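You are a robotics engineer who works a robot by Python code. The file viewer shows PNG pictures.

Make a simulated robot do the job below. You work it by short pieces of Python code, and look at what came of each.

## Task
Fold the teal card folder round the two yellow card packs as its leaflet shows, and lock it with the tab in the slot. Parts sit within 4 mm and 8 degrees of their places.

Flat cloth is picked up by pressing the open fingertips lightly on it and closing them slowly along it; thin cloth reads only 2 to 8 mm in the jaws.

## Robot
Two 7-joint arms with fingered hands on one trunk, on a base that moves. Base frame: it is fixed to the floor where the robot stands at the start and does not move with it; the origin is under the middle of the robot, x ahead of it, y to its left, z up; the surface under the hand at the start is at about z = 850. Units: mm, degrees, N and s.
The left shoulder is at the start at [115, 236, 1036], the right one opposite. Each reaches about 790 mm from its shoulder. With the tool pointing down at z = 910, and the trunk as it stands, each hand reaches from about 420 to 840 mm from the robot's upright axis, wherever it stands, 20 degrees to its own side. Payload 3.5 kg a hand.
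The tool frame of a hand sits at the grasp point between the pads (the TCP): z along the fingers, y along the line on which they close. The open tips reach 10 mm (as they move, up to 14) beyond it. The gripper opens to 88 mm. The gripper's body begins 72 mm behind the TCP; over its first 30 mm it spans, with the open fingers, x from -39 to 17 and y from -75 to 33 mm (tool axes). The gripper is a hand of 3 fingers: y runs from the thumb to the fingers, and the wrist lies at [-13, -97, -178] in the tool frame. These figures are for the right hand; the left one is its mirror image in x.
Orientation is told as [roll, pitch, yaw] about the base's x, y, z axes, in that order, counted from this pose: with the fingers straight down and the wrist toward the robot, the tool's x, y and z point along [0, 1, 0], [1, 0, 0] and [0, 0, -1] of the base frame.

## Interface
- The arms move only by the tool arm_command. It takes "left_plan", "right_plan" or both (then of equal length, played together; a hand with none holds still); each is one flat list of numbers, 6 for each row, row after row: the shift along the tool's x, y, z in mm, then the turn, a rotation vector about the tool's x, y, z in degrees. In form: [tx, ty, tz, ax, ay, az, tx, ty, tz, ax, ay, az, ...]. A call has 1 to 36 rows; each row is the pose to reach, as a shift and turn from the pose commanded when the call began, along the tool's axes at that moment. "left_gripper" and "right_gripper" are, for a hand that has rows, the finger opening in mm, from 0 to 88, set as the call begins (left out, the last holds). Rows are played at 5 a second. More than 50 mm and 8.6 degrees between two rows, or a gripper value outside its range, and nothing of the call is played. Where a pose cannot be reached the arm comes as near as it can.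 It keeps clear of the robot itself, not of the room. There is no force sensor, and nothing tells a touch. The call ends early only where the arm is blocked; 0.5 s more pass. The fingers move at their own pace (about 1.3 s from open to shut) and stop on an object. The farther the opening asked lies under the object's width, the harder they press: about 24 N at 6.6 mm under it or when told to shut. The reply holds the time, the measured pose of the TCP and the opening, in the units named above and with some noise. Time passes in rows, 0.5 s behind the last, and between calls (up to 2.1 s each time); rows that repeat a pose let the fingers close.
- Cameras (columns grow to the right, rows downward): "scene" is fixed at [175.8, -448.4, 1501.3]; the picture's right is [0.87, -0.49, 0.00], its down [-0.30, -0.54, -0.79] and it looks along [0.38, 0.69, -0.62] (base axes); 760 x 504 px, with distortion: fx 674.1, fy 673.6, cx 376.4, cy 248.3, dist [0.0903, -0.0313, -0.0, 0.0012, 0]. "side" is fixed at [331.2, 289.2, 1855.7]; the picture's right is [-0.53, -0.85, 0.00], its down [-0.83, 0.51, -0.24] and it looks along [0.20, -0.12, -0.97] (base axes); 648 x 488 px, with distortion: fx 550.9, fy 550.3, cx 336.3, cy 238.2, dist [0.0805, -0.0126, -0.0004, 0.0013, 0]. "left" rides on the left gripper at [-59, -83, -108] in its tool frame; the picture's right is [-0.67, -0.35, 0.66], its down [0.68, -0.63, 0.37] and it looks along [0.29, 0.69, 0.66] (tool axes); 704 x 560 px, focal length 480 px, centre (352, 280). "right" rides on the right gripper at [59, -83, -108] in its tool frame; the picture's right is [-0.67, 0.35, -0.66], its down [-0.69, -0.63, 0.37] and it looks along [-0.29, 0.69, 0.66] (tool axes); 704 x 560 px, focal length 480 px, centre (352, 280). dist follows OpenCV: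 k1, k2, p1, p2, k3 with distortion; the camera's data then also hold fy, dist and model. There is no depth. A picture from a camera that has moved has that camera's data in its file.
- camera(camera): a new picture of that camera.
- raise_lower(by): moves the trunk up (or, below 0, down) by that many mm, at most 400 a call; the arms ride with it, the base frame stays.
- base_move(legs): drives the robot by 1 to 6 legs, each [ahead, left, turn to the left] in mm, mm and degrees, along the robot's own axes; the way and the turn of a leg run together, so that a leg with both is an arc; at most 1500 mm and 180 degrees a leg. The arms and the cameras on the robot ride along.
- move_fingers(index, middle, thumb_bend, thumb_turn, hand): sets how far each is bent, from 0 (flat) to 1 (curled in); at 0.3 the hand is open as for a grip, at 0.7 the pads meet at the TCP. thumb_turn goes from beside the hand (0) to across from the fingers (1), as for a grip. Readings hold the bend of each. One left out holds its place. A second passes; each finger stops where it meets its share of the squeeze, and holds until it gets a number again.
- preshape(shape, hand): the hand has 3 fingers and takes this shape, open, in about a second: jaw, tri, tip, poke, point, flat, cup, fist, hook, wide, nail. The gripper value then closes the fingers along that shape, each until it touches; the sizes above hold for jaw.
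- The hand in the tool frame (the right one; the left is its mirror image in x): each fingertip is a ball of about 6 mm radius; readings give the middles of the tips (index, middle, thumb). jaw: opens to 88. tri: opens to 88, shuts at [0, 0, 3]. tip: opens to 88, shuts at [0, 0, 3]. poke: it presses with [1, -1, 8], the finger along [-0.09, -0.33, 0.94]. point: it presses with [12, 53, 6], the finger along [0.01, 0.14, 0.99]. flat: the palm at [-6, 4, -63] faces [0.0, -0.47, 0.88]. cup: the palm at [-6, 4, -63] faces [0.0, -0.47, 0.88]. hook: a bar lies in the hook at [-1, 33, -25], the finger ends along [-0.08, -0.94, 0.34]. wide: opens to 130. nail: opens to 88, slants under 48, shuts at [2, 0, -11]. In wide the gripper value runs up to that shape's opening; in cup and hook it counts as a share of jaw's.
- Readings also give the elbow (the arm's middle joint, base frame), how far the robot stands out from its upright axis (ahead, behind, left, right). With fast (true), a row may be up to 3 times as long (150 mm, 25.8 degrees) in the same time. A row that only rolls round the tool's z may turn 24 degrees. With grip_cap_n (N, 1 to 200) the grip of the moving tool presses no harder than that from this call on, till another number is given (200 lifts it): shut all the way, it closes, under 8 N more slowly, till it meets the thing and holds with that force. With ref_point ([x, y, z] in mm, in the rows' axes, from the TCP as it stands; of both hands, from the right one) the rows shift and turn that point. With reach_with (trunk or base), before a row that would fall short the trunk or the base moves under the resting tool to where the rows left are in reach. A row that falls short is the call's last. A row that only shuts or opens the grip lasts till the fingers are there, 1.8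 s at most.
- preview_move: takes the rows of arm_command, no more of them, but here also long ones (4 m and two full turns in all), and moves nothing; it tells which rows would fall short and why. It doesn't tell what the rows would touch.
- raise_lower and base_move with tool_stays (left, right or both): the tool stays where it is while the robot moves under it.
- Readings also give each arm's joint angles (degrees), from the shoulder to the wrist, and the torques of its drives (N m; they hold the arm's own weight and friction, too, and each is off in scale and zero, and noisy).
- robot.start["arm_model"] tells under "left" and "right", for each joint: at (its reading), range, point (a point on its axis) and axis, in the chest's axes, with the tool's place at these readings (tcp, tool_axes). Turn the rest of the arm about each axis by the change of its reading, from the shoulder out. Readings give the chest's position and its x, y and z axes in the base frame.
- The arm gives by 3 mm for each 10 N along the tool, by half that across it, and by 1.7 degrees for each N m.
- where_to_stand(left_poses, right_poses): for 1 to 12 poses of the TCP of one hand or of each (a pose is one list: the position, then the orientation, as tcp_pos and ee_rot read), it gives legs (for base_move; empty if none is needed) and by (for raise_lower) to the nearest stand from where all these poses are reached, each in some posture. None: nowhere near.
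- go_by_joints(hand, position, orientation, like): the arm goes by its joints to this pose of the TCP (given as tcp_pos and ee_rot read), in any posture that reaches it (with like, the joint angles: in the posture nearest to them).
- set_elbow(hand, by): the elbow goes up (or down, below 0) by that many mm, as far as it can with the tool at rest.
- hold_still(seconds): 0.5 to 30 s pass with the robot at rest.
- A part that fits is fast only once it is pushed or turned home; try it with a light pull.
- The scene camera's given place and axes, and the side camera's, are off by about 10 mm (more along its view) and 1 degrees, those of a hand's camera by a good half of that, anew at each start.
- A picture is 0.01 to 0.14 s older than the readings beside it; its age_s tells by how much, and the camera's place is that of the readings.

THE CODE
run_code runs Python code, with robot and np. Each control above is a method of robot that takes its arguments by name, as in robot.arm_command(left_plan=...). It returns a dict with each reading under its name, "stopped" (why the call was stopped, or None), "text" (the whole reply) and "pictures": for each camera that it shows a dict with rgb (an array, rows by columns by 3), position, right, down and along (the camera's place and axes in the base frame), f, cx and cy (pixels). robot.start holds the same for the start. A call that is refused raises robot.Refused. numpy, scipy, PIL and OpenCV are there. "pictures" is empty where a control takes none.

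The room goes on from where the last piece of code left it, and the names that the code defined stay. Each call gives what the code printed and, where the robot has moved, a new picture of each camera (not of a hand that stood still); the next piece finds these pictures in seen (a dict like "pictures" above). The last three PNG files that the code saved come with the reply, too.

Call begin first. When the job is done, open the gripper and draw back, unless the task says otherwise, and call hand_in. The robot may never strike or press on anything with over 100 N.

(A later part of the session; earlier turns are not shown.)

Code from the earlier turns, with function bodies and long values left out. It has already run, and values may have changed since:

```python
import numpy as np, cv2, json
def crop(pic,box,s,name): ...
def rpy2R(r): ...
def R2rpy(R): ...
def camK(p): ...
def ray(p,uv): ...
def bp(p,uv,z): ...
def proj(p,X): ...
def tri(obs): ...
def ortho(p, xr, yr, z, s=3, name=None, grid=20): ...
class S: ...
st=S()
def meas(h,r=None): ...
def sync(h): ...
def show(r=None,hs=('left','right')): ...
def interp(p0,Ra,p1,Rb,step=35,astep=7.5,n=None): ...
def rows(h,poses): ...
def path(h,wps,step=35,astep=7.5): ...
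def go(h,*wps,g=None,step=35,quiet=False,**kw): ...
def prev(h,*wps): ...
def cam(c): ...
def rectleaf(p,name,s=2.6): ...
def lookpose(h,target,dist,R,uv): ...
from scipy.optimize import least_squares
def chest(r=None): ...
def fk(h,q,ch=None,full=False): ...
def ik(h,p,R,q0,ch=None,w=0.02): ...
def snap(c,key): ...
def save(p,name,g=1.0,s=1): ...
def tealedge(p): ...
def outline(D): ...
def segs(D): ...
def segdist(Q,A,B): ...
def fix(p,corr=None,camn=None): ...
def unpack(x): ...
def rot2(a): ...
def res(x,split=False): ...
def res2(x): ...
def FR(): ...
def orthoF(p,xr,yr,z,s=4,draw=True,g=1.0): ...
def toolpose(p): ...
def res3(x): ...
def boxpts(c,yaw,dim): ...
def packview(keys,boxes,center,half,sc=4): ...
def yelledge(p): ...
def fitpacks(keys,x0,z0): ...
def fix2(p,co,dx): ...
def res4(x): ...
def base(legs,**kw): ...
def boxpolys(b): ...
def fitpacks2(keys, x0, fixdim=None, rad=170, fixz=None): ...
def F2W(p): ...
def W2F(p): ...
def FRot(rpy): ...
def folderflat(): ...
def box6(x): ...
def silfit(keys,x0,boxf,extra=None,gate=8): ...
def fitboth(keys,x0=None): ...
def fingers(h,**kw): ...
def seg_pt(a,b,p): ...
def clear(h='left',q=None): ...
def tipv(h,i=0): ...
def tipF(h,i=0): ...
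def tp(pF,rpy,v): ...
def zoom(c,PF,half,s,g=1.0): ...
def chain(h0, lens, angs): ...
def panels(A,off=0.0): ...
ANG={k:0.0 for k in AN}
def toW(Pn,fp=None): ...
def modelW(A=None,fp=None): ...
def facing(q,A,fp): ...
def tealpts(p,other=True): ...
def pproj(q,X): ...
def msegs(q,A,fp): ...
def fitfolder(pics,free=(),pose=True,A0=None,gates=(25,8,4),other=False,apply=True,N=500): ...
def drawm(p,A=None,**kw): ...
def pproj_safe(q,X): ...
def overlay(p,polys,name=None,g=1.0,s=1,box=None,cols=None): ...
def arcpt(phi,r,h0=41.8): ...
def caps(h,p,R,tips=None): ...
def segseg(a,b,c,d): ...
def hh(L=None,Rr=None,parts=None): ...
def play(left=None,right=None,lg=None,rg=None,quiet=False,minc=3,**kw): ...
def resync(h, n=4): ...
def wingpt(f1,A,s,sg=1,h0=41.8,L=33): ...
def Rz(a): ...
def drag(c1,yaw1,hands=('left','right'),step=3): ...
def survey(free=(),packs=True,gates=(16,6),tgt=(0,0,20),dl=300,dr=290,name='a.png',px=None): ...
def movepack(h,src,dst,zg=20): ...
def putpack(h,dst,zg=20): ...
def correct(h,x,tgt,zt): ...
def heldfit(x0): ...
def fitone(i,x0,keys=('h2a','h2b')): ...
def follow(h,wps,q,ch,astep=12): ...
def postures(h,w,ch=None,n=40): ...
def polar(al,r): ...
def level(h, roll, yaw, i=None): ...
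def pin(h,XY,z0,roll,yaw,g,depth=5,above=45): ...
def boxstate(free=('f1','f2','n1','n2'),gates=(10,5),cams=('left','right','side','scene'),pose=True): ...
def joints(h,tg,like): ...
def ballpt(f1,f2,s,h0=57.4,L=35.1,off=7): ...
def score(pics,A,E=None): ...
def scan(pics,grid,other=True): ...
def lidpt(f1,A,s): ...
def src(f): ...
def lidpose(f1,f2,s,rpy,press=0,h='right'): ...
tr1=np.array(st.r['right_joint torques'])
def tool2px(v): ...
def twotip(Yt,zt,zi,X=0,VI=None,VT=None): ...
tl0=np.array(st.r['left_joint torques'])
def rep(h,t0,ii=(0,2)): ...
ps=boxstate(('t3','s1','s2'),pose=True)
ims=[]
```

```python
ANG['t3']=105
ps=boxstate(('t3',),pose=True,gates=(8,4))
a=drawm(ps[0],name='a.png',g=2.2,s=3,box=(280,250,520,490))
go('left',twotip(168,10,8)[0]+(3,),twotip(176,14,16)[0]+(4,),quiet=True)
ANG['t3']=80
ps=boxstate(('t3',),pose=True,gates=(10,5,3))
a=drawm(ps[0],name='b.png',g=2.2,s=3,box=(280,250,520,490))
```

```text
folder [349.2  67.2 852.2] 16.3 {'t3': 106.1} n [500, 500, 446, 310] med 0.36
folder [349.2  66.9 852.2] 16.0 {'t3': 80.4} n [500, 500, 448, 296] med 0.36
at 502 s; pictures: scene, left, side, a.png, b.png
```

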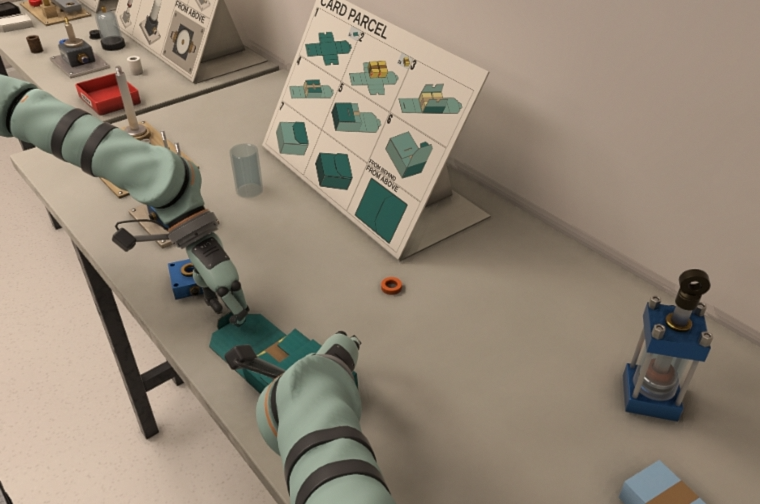

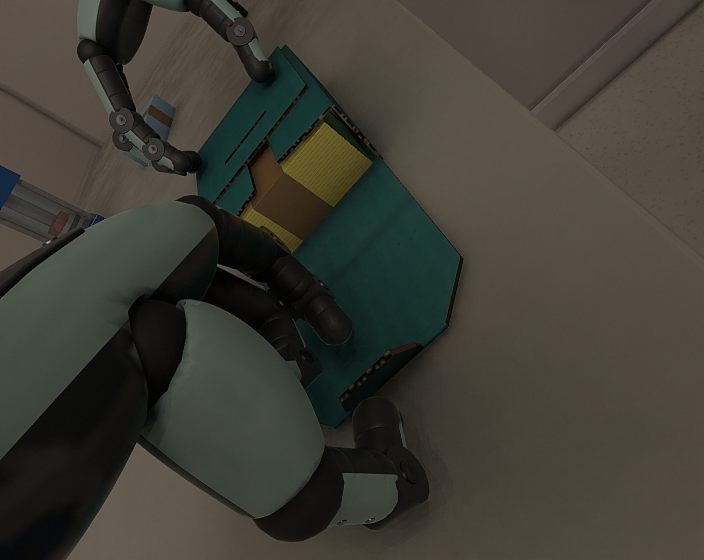

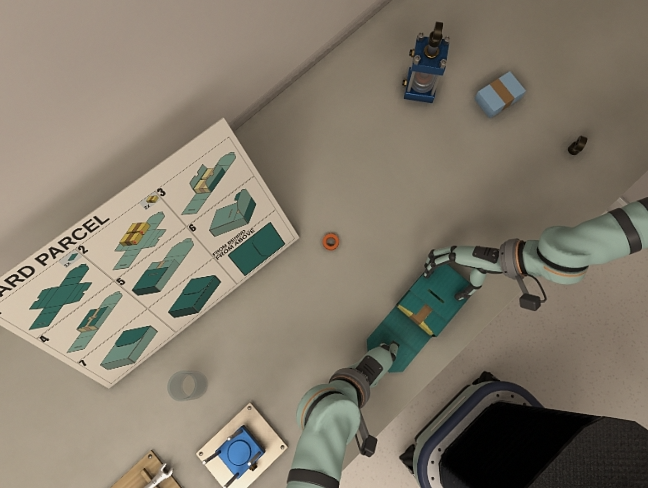

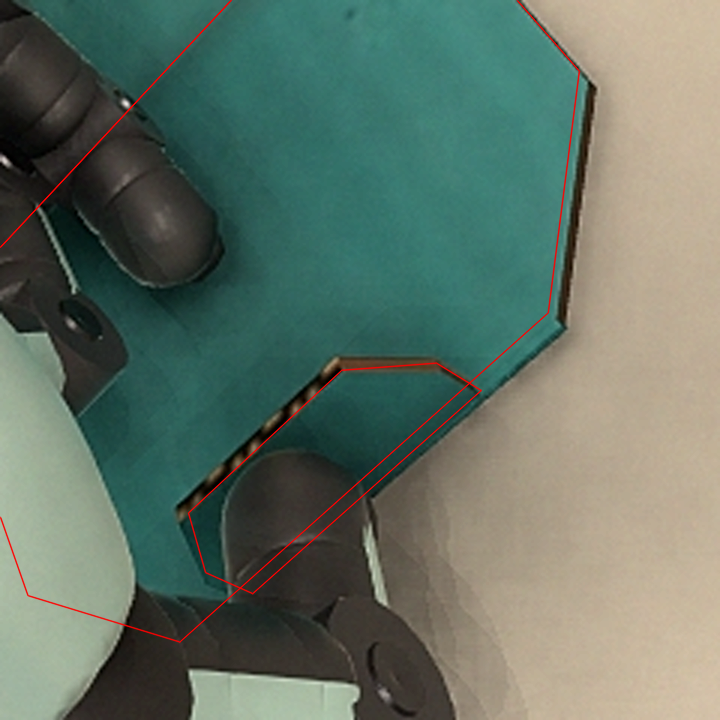

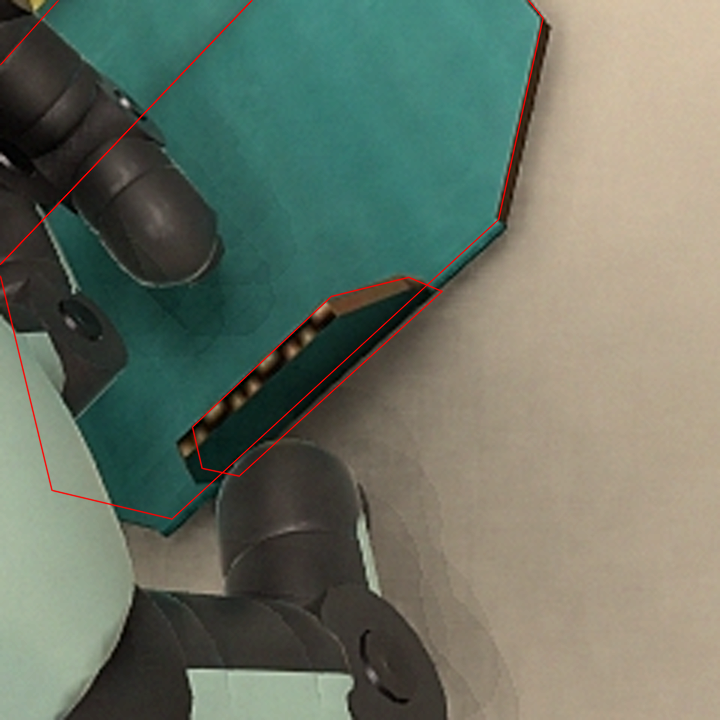

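```python
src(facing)
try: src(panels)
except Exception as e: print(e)
def tabpts(t3,t1=0,t2=0):
    a1=np.radians(t1);a2=np.radians(t1+t2);a3=np.radians(t1+t2+t3)
    d=lambda a:np.array([0,np.cos(a),np.sin(a)]);n=lambda a:np.array([0,-np.sin(a),np.cos(a)])
    h=np.array([0,57.4,-1])+38.4*d(a1)+57.4*d(a2);X=np.array([1.,0,0])
    return dict(sn=h+n(a2)-25.2*X,sf=h+n(a2)+25.2*X,cn=h+n(a2)-16.5*d(a2)-41.9*X,cf=h+n(a2)-16.5*d(a2)+41.9*X,
      on=h+13.5*d(a3)-n(a3)-10.6*X,of=h+13.5*d(a3)-n(a3)+10.6*X,inn=h+13.5*d(a3)+n(a3)-10.6*X,inf=h+13.5*d(a3)+n(a3)+10.6*X)
def tabfit(p,obs,box,s,x0=80,t1=0,t2=0):
    q=fix(p)
    def f(x):
        P=tabpts(x[0],t1,t2);r=[]
        for k,u in obs.items(): r+=list(proj(q,F2W(P[k]+x[1:4]))-((np.array(u)+0.5)/s-0.5+box[:2]))
        return np.r_[r,0.3*x[1:4]]
    r=least_squares(f,[x0,0,0,0]);print(r.x.round(2),r.fun.round(1));return r.x
tabfit(ps[0],dict(sn=(498,221),cn=(543,22),sf=(164,528),on=(335,315),of=(186,458),inn=(328,300),inf=(177,444)),np.array([280,250]),3)
```

```text
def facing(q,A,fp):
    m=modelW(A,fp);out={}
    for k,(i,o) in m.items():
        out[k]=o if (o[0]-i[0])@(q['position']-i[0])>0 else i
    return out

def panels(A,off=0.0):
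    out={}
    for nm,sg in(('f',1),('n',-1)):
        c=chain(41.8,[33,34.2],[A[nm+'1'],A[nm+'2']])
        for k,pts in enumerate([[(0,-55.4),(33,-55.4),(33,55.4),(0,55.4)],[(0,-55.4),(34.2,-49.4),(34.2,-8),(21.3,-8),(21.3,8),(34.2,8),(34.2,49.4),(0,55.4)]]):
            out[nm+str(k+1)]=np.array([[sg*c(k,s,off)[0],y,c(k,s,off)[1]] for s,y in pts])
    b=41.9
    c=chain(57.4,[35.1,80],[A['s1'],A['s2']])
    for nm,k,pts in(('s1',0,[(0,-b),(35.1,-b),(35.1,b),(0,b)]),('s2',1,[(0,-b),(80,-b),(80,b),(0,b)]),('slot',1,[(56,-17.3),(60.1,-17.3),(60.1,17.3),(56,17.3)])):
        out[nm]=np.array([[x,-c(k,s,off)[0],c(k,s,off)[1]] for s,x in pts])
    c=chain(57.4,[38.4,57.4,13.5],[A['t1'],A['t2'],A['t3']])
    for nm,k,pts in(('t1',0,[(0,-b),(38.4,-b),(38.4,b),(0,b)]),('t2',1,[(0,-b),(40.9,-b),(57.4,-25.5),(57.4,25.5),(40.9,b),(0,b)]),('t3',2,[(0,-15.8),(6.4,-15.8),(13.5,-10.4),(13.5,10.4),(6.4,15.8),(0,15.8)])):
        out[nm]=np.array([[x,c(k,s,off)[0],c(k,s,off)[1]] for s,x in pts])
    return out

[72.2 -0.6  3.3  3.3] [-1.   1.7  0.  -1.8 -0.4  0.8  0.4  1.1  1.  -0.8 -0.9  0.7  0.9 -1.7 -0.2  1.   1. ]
at 502 s; pictures: none, as the robot has not moved
```

```python
go('left',twotip(166,11,9)[0]+(4,),twotip(160,10.5,6)[0]+(2,),twotip(156.5,11.5,7)[0]+(1.5,),twotip(152.5,12.3,9)[0]+(1.5,),quiet=True);rep('left',tl0)
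ANG['t3']=125
ps=boxstate(('t3',),pose=False,gates=(8,4))
a=drawm(ps[0],name='a.png',g=2.2,s=3,box=(280,250,520,490))
go('left',twotip(160,12,9)[0]+(2,),twotip(168,12,11)[0]+(3,),twotip(176,14,16)[0]+(4,),quiet=True)
ANG['t3']=92
ps=boxstate(('t3',),pose=True,gates=(10,5,3))
save(ps[0]['rgb'][250:490,280:520],'b.png',2.4,3)
```

```text
[[0.6, 115.3, 10.6], [-0.3, 152.7, 14.0]] [-0.1 -1.1  0.3  0.   0.   0.3 -0. ]
folder [349.2  66.9 852.2] 16.0 {'t3': 130.3} n [500, 500, 443, 319] med 0.33
folder [349.2  67.2 852.2] 16.1 {'t3': 100.0} n [500, 500, 447, 291] med 0.38
at 508 s; pictures: scene, side, a.png, b.png
```

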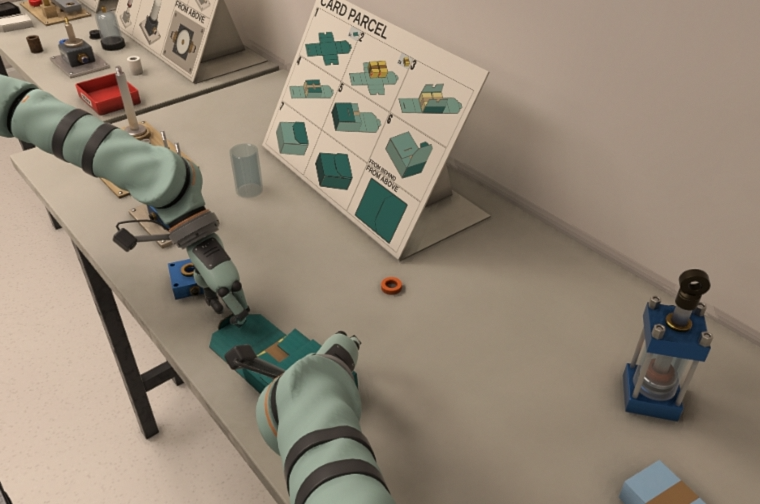

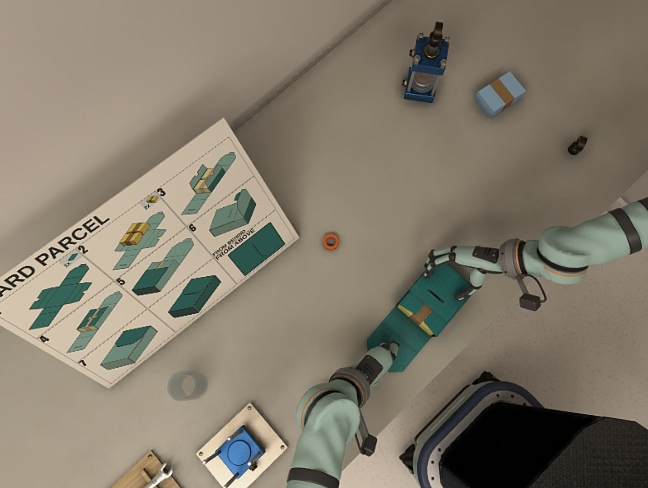

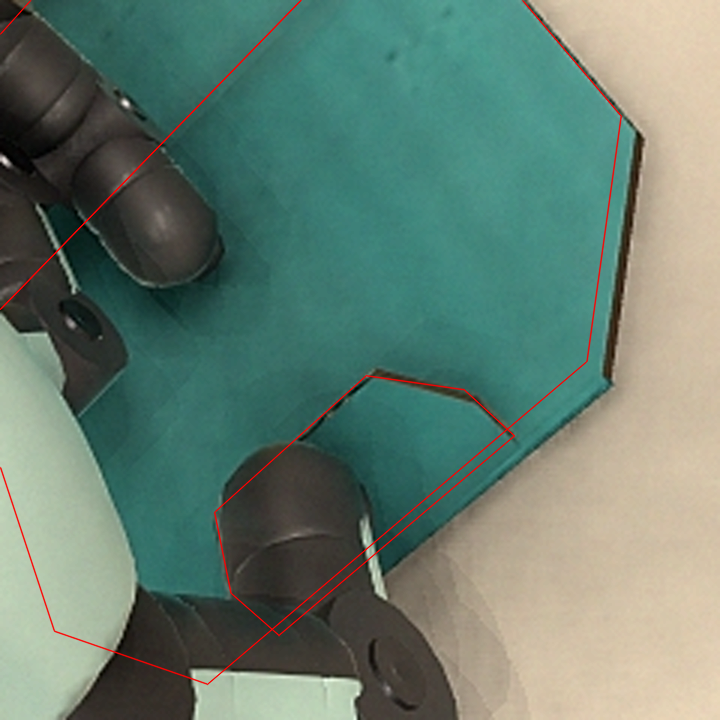

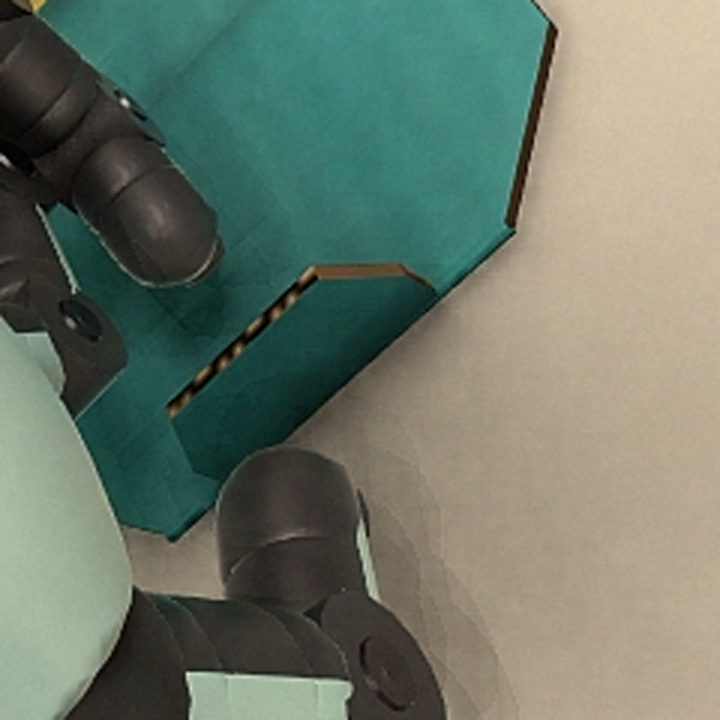

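```python
tabfit(ps[0],dict(sn=(504,224),cn=(546,22),sf=(166,533),on=(318,277),of=(171,418),inn=(312,266),inf=(166,407)),np.array([280,250]),3,100)
# second view: camera nearly in the plane of the tab
go('left',(F2W([5,140,45]),FRot([0,0,-90]),10),(F2W([20,105,85]),FRot([0,12,-90]),15),quiet=True);play(left=[st.cmd['left']]*2,quiet=True)
ps=boxstate(('t3','s1','s2','n1','n2','f1','f2'),pose=True,gates=(8,4))
p=ps[0];u=proj(fix(p),F2W([0,153,5])).round().astype(int);print(u)
box=np.array([max(0,min(u[0]-100,504)),max(0,min(u[1]-100,360))]);print(box)
save(p['rgb'][box[1]:box[1]+200,box[0]:box[0]+200],'a.png',2.4,4)
drawm(p,name='b.png',g=2)
```

```text
[93.6 -0.3  1.8  1.5] [-1.2  1.3  0.8 -1.5 -0.1  0.2 -0.3  1.2  0.5 -0.2 -0.3  0.3  0.8 -1.4 -0.1  0.5  0.4]
folder [349.1  67.3 852.2] 15.8 {'t3': 97.7, 's1': 89.3, 's2': 91.0, 'n1': 84.0, 'n2': 98.0, 'f1': 92.4, 'f2': 90.8} n [500, 500, 221, 345] med 0.39
[591 461]
[491 360]
at 510 s; pictures: scene, left, side, a.png, b.png
```

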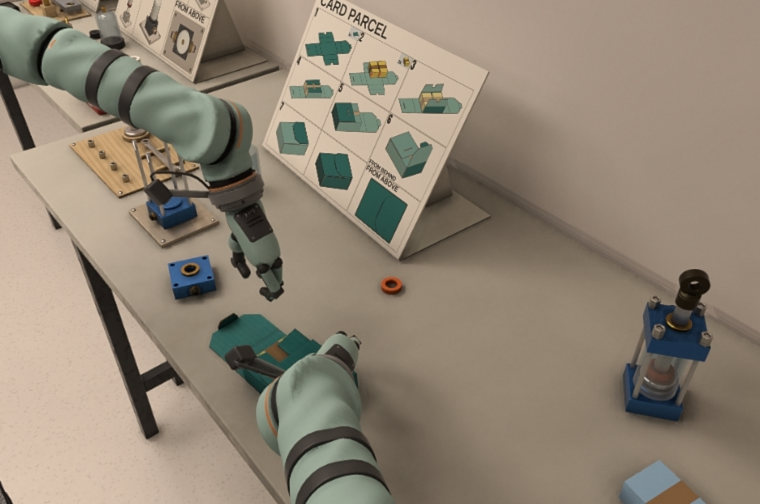

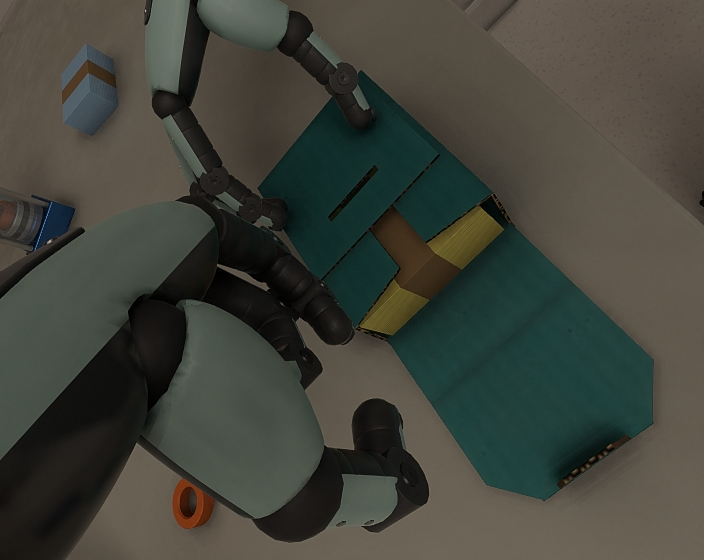

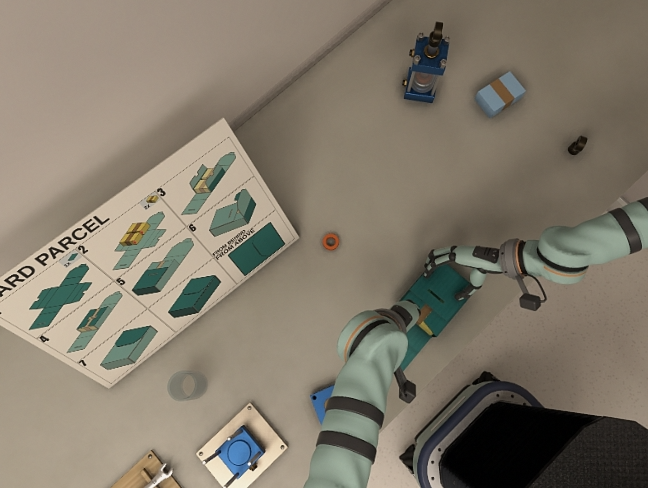

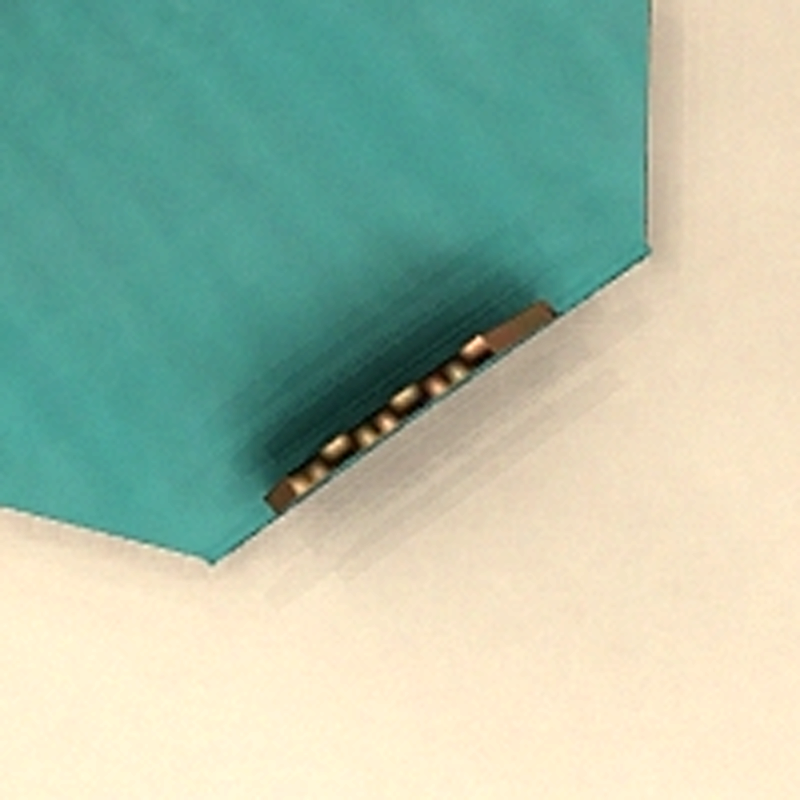

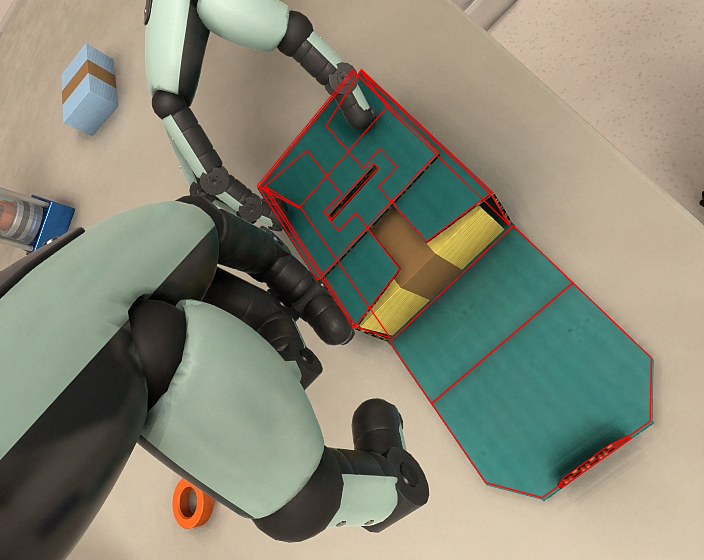

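```python
tabfit(ps[0],dict(sn=(645,245),sf=(208,557),on=(494,352),of=(303,495),inn=(480,335),inf=(287,478)),box,4,90)
LOOK=st.cmd['left']
go('left',(F2W([3,145,45]),FRot([0,0,-90]),15),twotip(172,22,22)[0]+(10,),twotip(166,11,9)[0]+(4,),twotip(160,10.5,6)[0]+(2,),twotip(156.5,11.5,7)[0]+(1.5,),twotip(151.3,12.2,9)[0]+(1.5,),quiet=True);rep('left',tl0)
go('left',twotip(160,12,9)[0]+(2,),twotip(168,12,11)[0]+(3,),twotip(176,14,16)[0]+(4,),quiet=True)
pa=snap('left','tb1');save(pa['rgb'][250:490,280:520],'b.png',2.4,3)
go('left',(F2W([5,140,45]),FRot([0,0,-90]),10),LOOK+(15,),quiet=True);play(left=[st.cmd['left']]*2,quiet=True)
ps=boxstate(('s1','s2'),pose=True,gates=(8,4));p=ps[0]
save(p['rgb'][box[1]:box[1]+200,box[0]:box[0]+200],'a.png',2.4,4)
print(W2F(fix(p)['position']))
```

```text
[91.5 -0.8  0.7  4.4] [-0.3  0.7 -0.2 -0.2  0.7  1.  -0.  -0.5 -0.2  0.3  0.1 -1.3 -0.3  0.2  1.3]
[[0.3, 114.4, 9.7], [0.1, 151.0, 13.2]] [-0.3 -1.4  0.2  0.   0.1  0.4 -0. ]
folder [349.   67.3 852.2] 16.1 {'s1': 88.8, 's2': 91.4} n [500, 500, 220, 342] med 0.43
[-38.9 160.9 215.8]
at 520 s; pictures: scene, side, b.png, a.png
```

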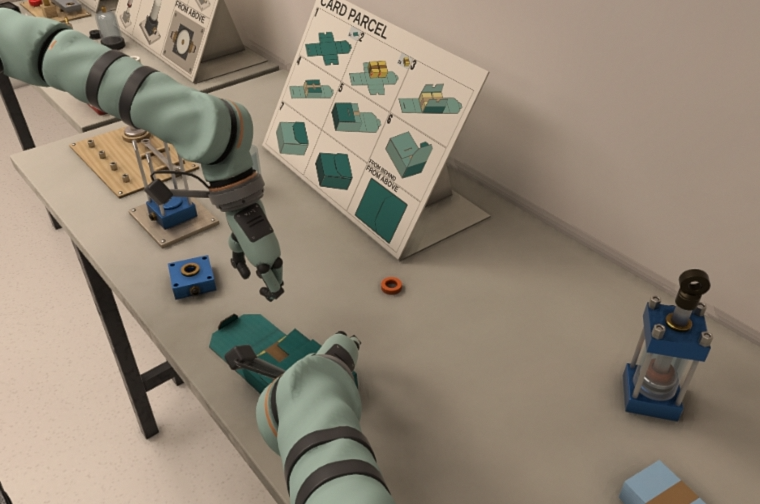

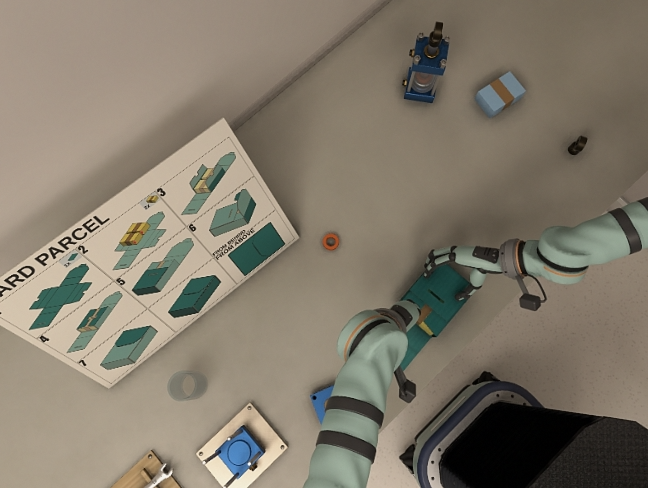

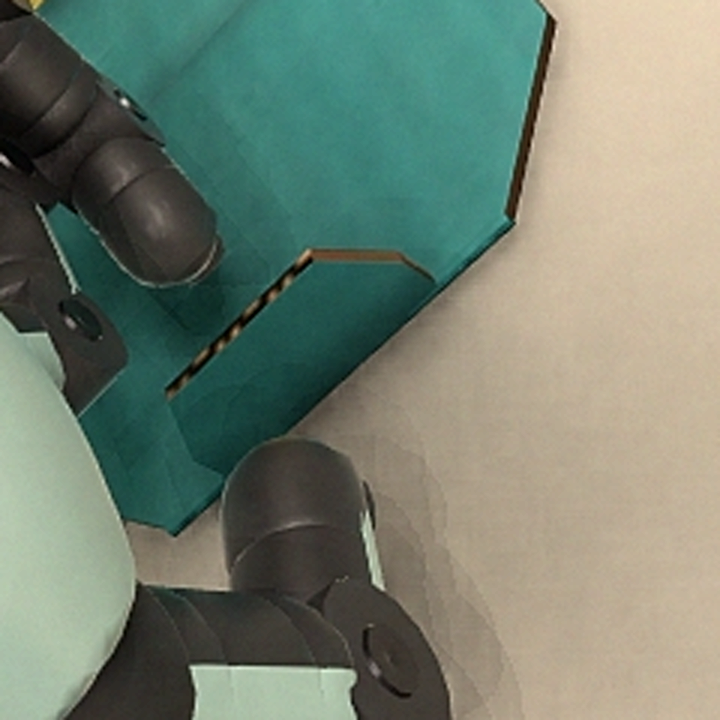

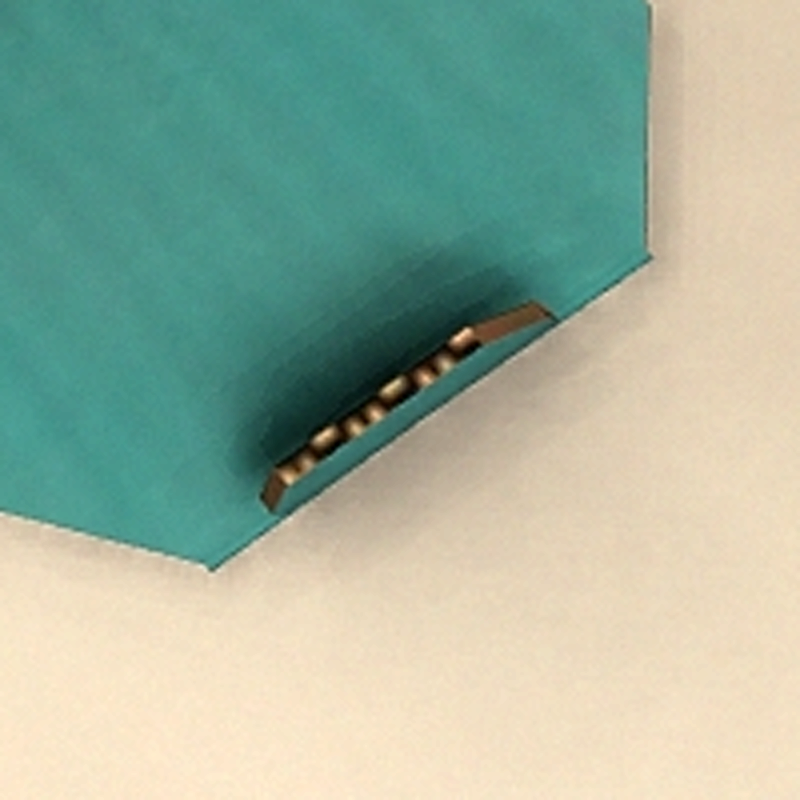

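```python
ANG['t3']=98
st.r=robot.preshape(shape='jaw',hand='left')
play(left=[st.cmd['left']]*8,lg=16,quiet=True);print(st.r['left_fingertips'],st.r['left_finger_gap'])
def H3(t1,t2):
    a,b=np.radians([t1,t1+t2]);return np.array([57.4+38.4*np.cos(a)+57.4*np.cos(b),-1+38.4*np.sin(a)+57.4*np.sin(b)])
VP=np.array([0,-0.5,3.])
def tabgrip(t1,t2,psi,s=8.8,X=0):
    a=np.radians(90+psi);P=H3(t1,t2)+s*np.array([np.cos(a),np.sin(a)])
    return tp([X,P[0],P[1]],[0,psi,-90],VP)
S=[(0,0,6),(8,12,22),(20,20,35),(35,22,44),(50,22,50),(62,22,56),(70,20,60)]
W=[tabgrip(*s) for s in S]
q=np.array(st.r['left_joint angles']);ch=chest()
for o,w in zip(follow('left',W,q,ch),W): print(o,W2F(w[0]).round(1),clear('left',np.array(o[0],float)),hh(w,None))
prev('left',*W);
```

```text
[[-4.4, 13.6, 2.9], [8.5, 14.3, 3.2], [-0.2, -13.9, 2.0]] 16.5
([93, 56, -96, 97, 125, -46, -25], np.float64(0.0)) [ -0.  151.5  10.7] 86 (113, 'mid', 'idx')
([106, 47, -103, 94, 126, -59, -10], np.float64(0.0)) [  0.  144.5  34.7] 154 (96, 'mid', 'idx')
([113, 37, -108, 86, 134, -72, -2], np.float64(0.0)) [ -0.  130.3  58.4] 195 (79, 'mid', 'idx')
([117, 29, -110, 78, 141, -83, 2], np.float64(0.0)) [ -0.  111.6  77.3] 230 (63, 'palm', 'idx')
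([119, 21, -111, 69, 147, -92, 5], np.float64(0.0)) [ 0.  90.5 90.2] 258 (46, 'palm', 'idx')
([119, 13, -113, 59, 153, -101, 7], np.float64(0.0)) [ 0.  71.4 96.2] 275 (24, 'palm', 'palm')
([119, 7, -114, 50, 156, -108, 8], np.float64(0.0)) [ 0.  60.1 98. ] 290 (11, 'palm', 'palm')
every row is in reach
left fingertips at the last pose, as now bent (base frame): [[329.0, 119.0, 937.0], [343.0, 123.0, 937.0], [330.0, 133.0, 961.0]]
at 524 s; pictures: scene, left, side
```

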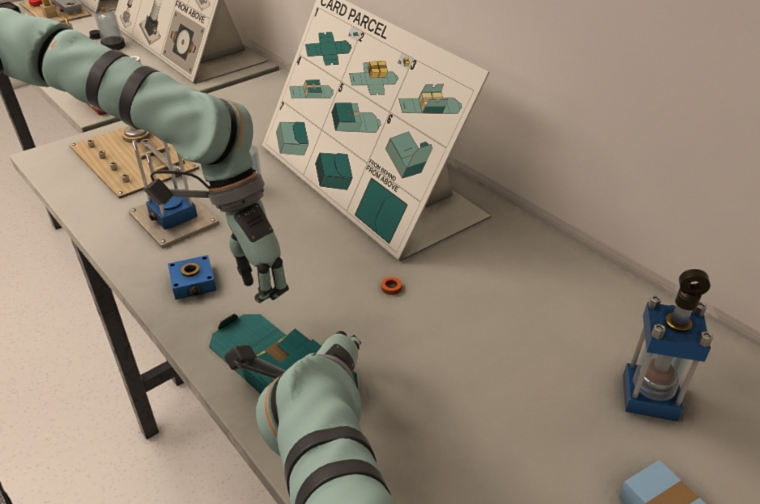

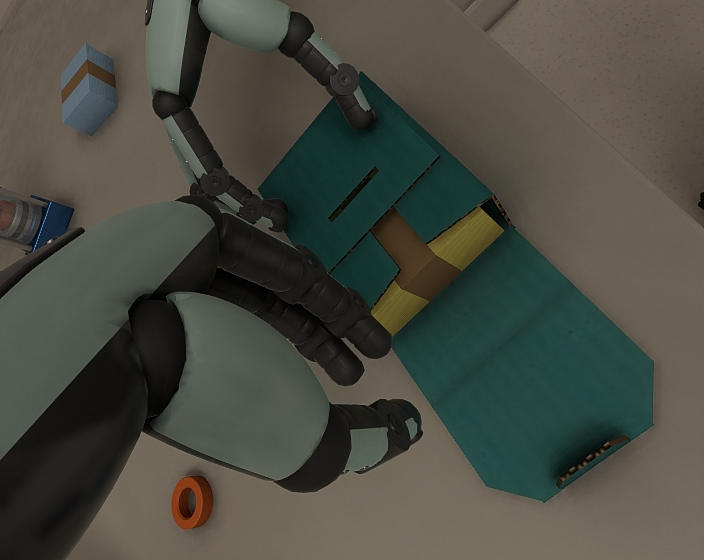

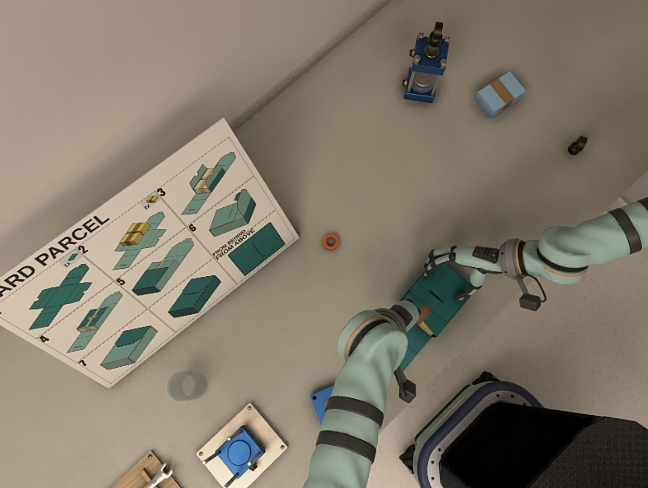

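```python
w=tabgrip(0,0,6,9,-1)
go('left',(w[0]+[0,0,40],w[1],15),(w[0]+[0,0,12],w[1],8),quiet=True);play(left=[st.cmd['left']]*2,quiet=True)
tl0=np.array(st.r['left_joint torques']);rep('left',tl0,(0,1,2))
go('left',w+(3,),quiet=True);rep('left',tl0,(0,1,2))
p=snap('left','g0');a=zoom(p,[0,153,5],90,4,2.5)
play(left=[w]*8,lg=0,grip_cap_n=6,quiet=True);rep('left',tl0,(0,1,2));print(st.r['left_finger_gap'],st.r['left_fingertips'])
p=snap('left','g1');save(np.hstack([a,zoom(p,[0,153,5],90,4,2.5)]),'a.png')
```

```text
[[-4.6, 139.0, 18.1], [8.3, 138.4, 17.8], [-0.6, 166.3, 22.0]] [0. 0. 0. 0. 0. 0. 0.]
[[-4.6, 137.9, 6.7], [8.3, 137.4, 6.3], [-0.6, 165.2, 10.5]] [-0.  -0.3 -0.1  0.2 -0.1  0.   0. ]
[[-4.8, 147.3, 7.6], [9.6, 147.7, 8.0], [-0.8, 157.7, 10.3]] [-0.3 -0.3 -0.1  0.  -0.1 -0.   0. ]
0.0 [[-4.6, 4.1, 3.1], [9.8, 3.8, 2.8], [-0.5, -6.5, 1.5]]
at 531 s; pictures: scene, left, side, a.png
```

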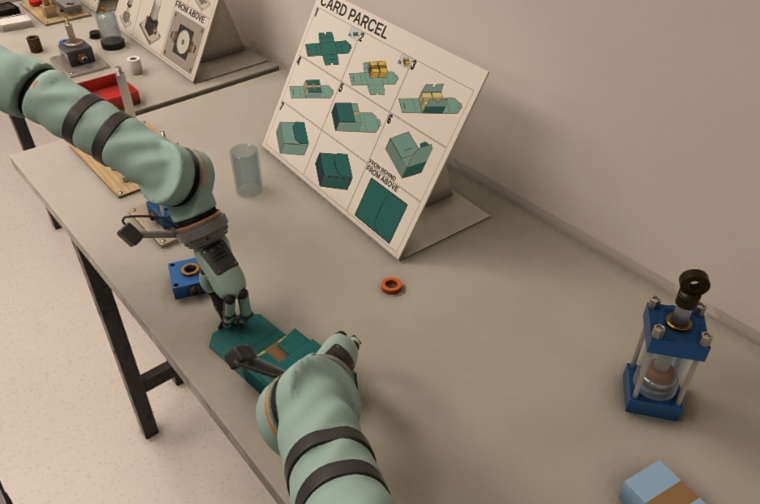

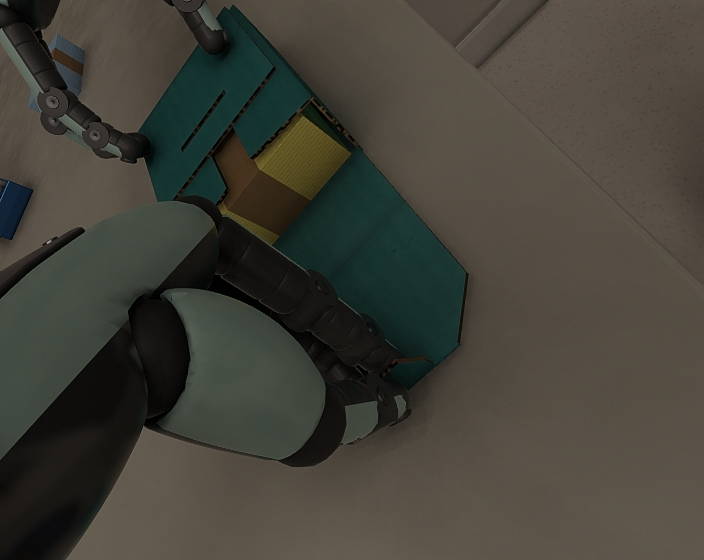

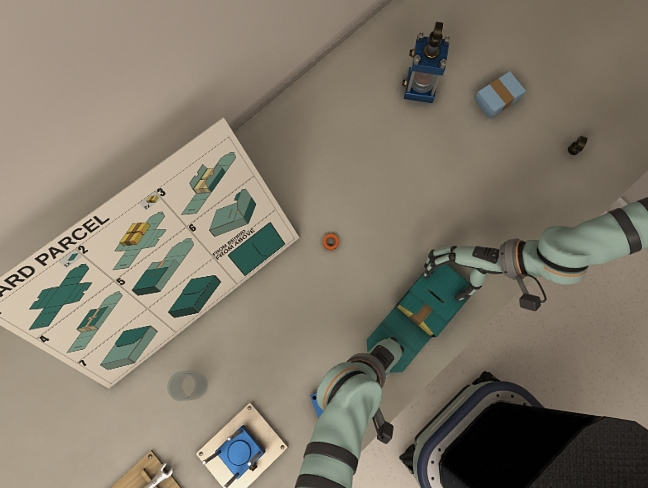

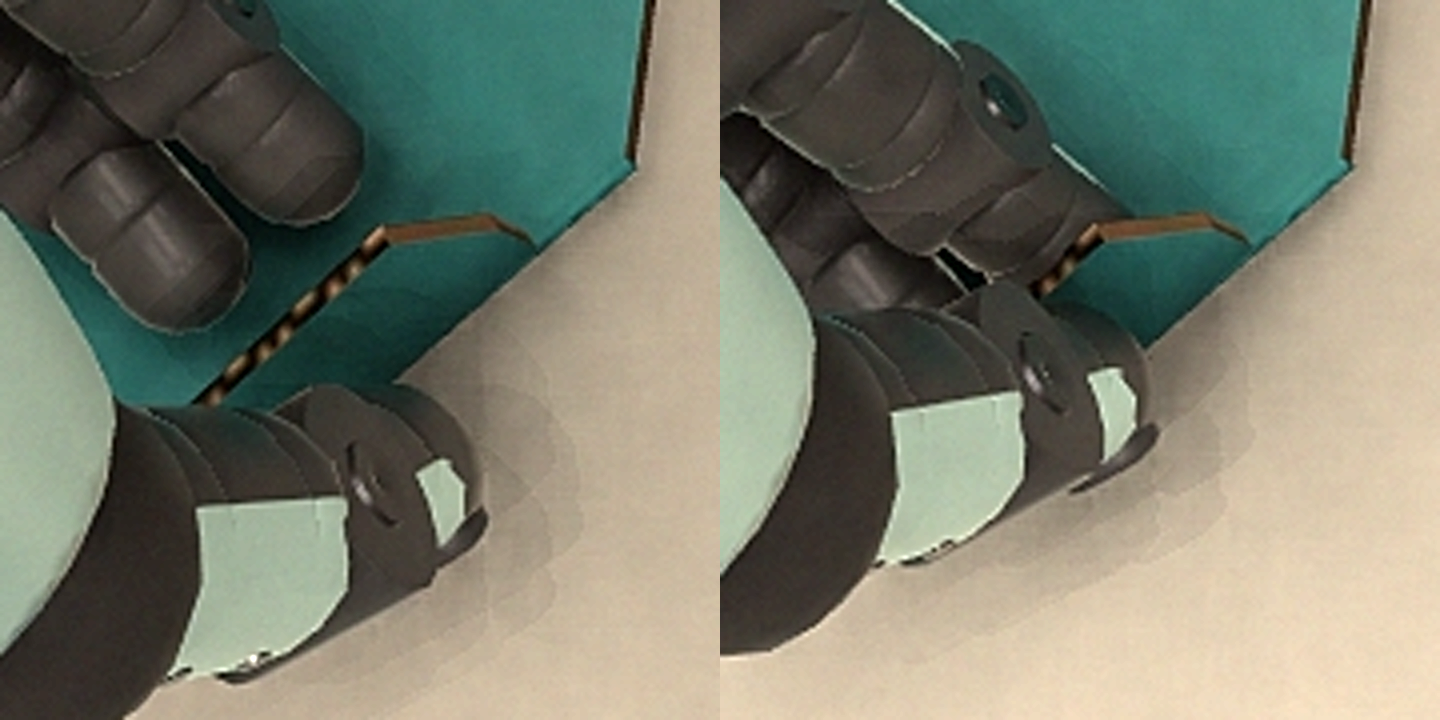

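```python
def sweep(S,n=4):
    out=[]
    for a,b in zip(S[:-1],S[1:]):
        for k in range(1,n+1): out.append(np.array(a)+(np.array(b)-np.array(a))*k/n)
    return out
play(left=[tabgrip(*s,9,-1) for s in sweep(S[:3],6)],quiet=True);rep('left',tl0,(0,1,2));print(st.r['left_fingertips'])
ANG.update(t1=20,t2=20,t3=93)
ps=boxstate(('t1','t2'),pose=True,gates=(10,5))
drawm(ps[0],name='a.png',g=2);drawm(ps[1],name='b.png')
```

```text
[[-5.3, 128.8, 54.8], [8.0, 127.2, 54.3], [-1.0, 135.1, 61.3]] [ 0.7 -0.6 -0.3 -1.7 -0.1 -0.1 -0. ]
[[-4.9, 2.4, 3.2], [8.4, 4.0, 2.7], [-0.5, -6.5, 1.5]]
folder [348.8  67.6 852.2] 15.8 {'t1': 22.5, 't2': 14.2} n [500, 500, 109, 274] med 0.41
at 534 s; pictures: scene, left, side, a.png, b.png
```

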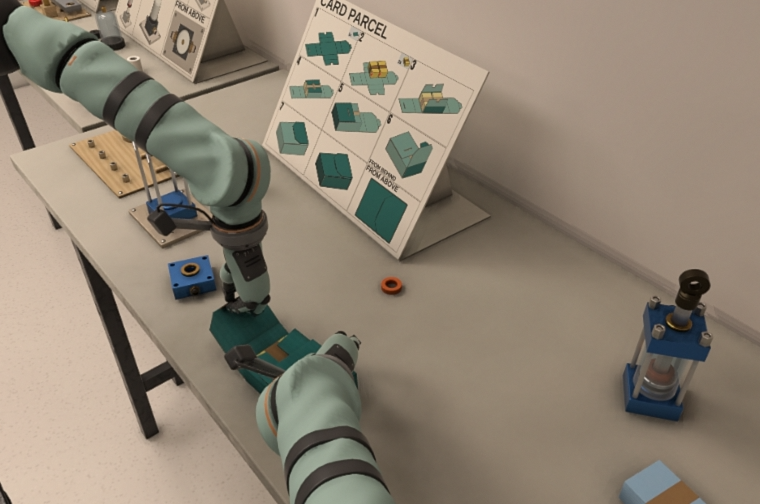

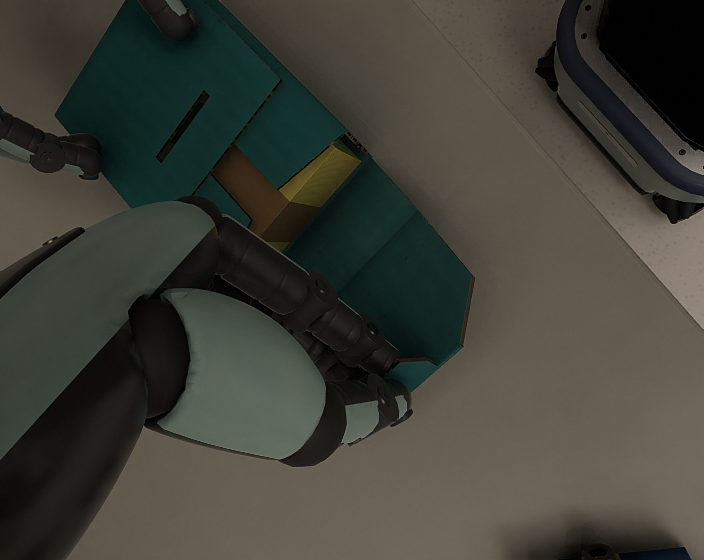

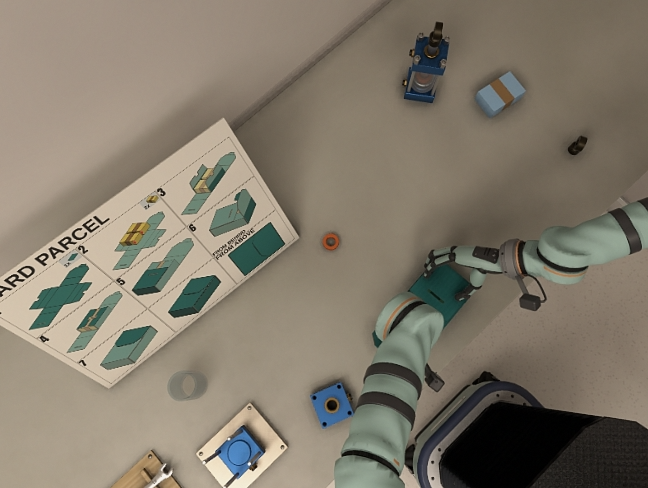

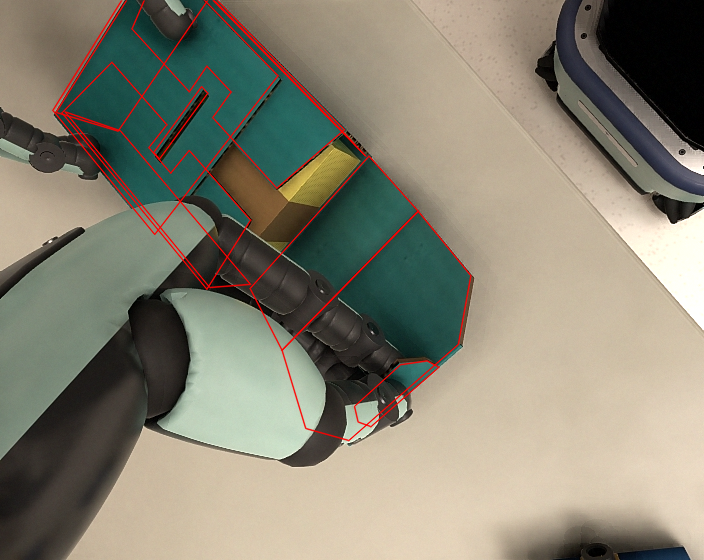

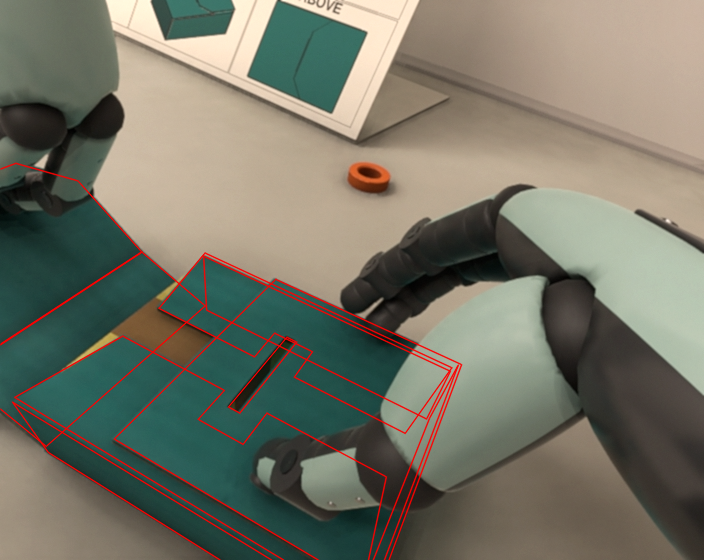

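```python
play(left=[tabgrip(*s,9,-1) for s in sweep(S[2:6],5)],quiet=True);rep('left',tl0,(0,1,2));print(st.r['left_fingertips'],st.r['left_joint angles'])
ANG.update(t1=62,t2=18,t3=75)
ps=boxstate(('t1','t2','t3'),pose=False,gates=(10,5))
drawm(ps[0],name='a.png',g=2);drawm(ps[1],name='b.png')
```

```text
[[-5.0, 71.6, 92.7], [8.7, 71.6, 92.0], [-0.1, 77.1, 100.9]] [ 2.1  2.  -1.7 -2.4 -0.2 -0.4 -0. ]
[[-4.9, 2.4, 3.2], [8.8, 3.0, 3.6], [0.0, -7.5, 3.2]] [117.4, 13.9, -107.5, 60.2, 149.0, -104.6, 10.4]
folder [348.8  67.6 852.2] 15.8 {'t1': 70.7, 't2': 8.3, 't3': 67.7} n [500, 500, 132, 201] med 0.95
at 537 s; pictures: scene, left, side, a.png, b.png
```

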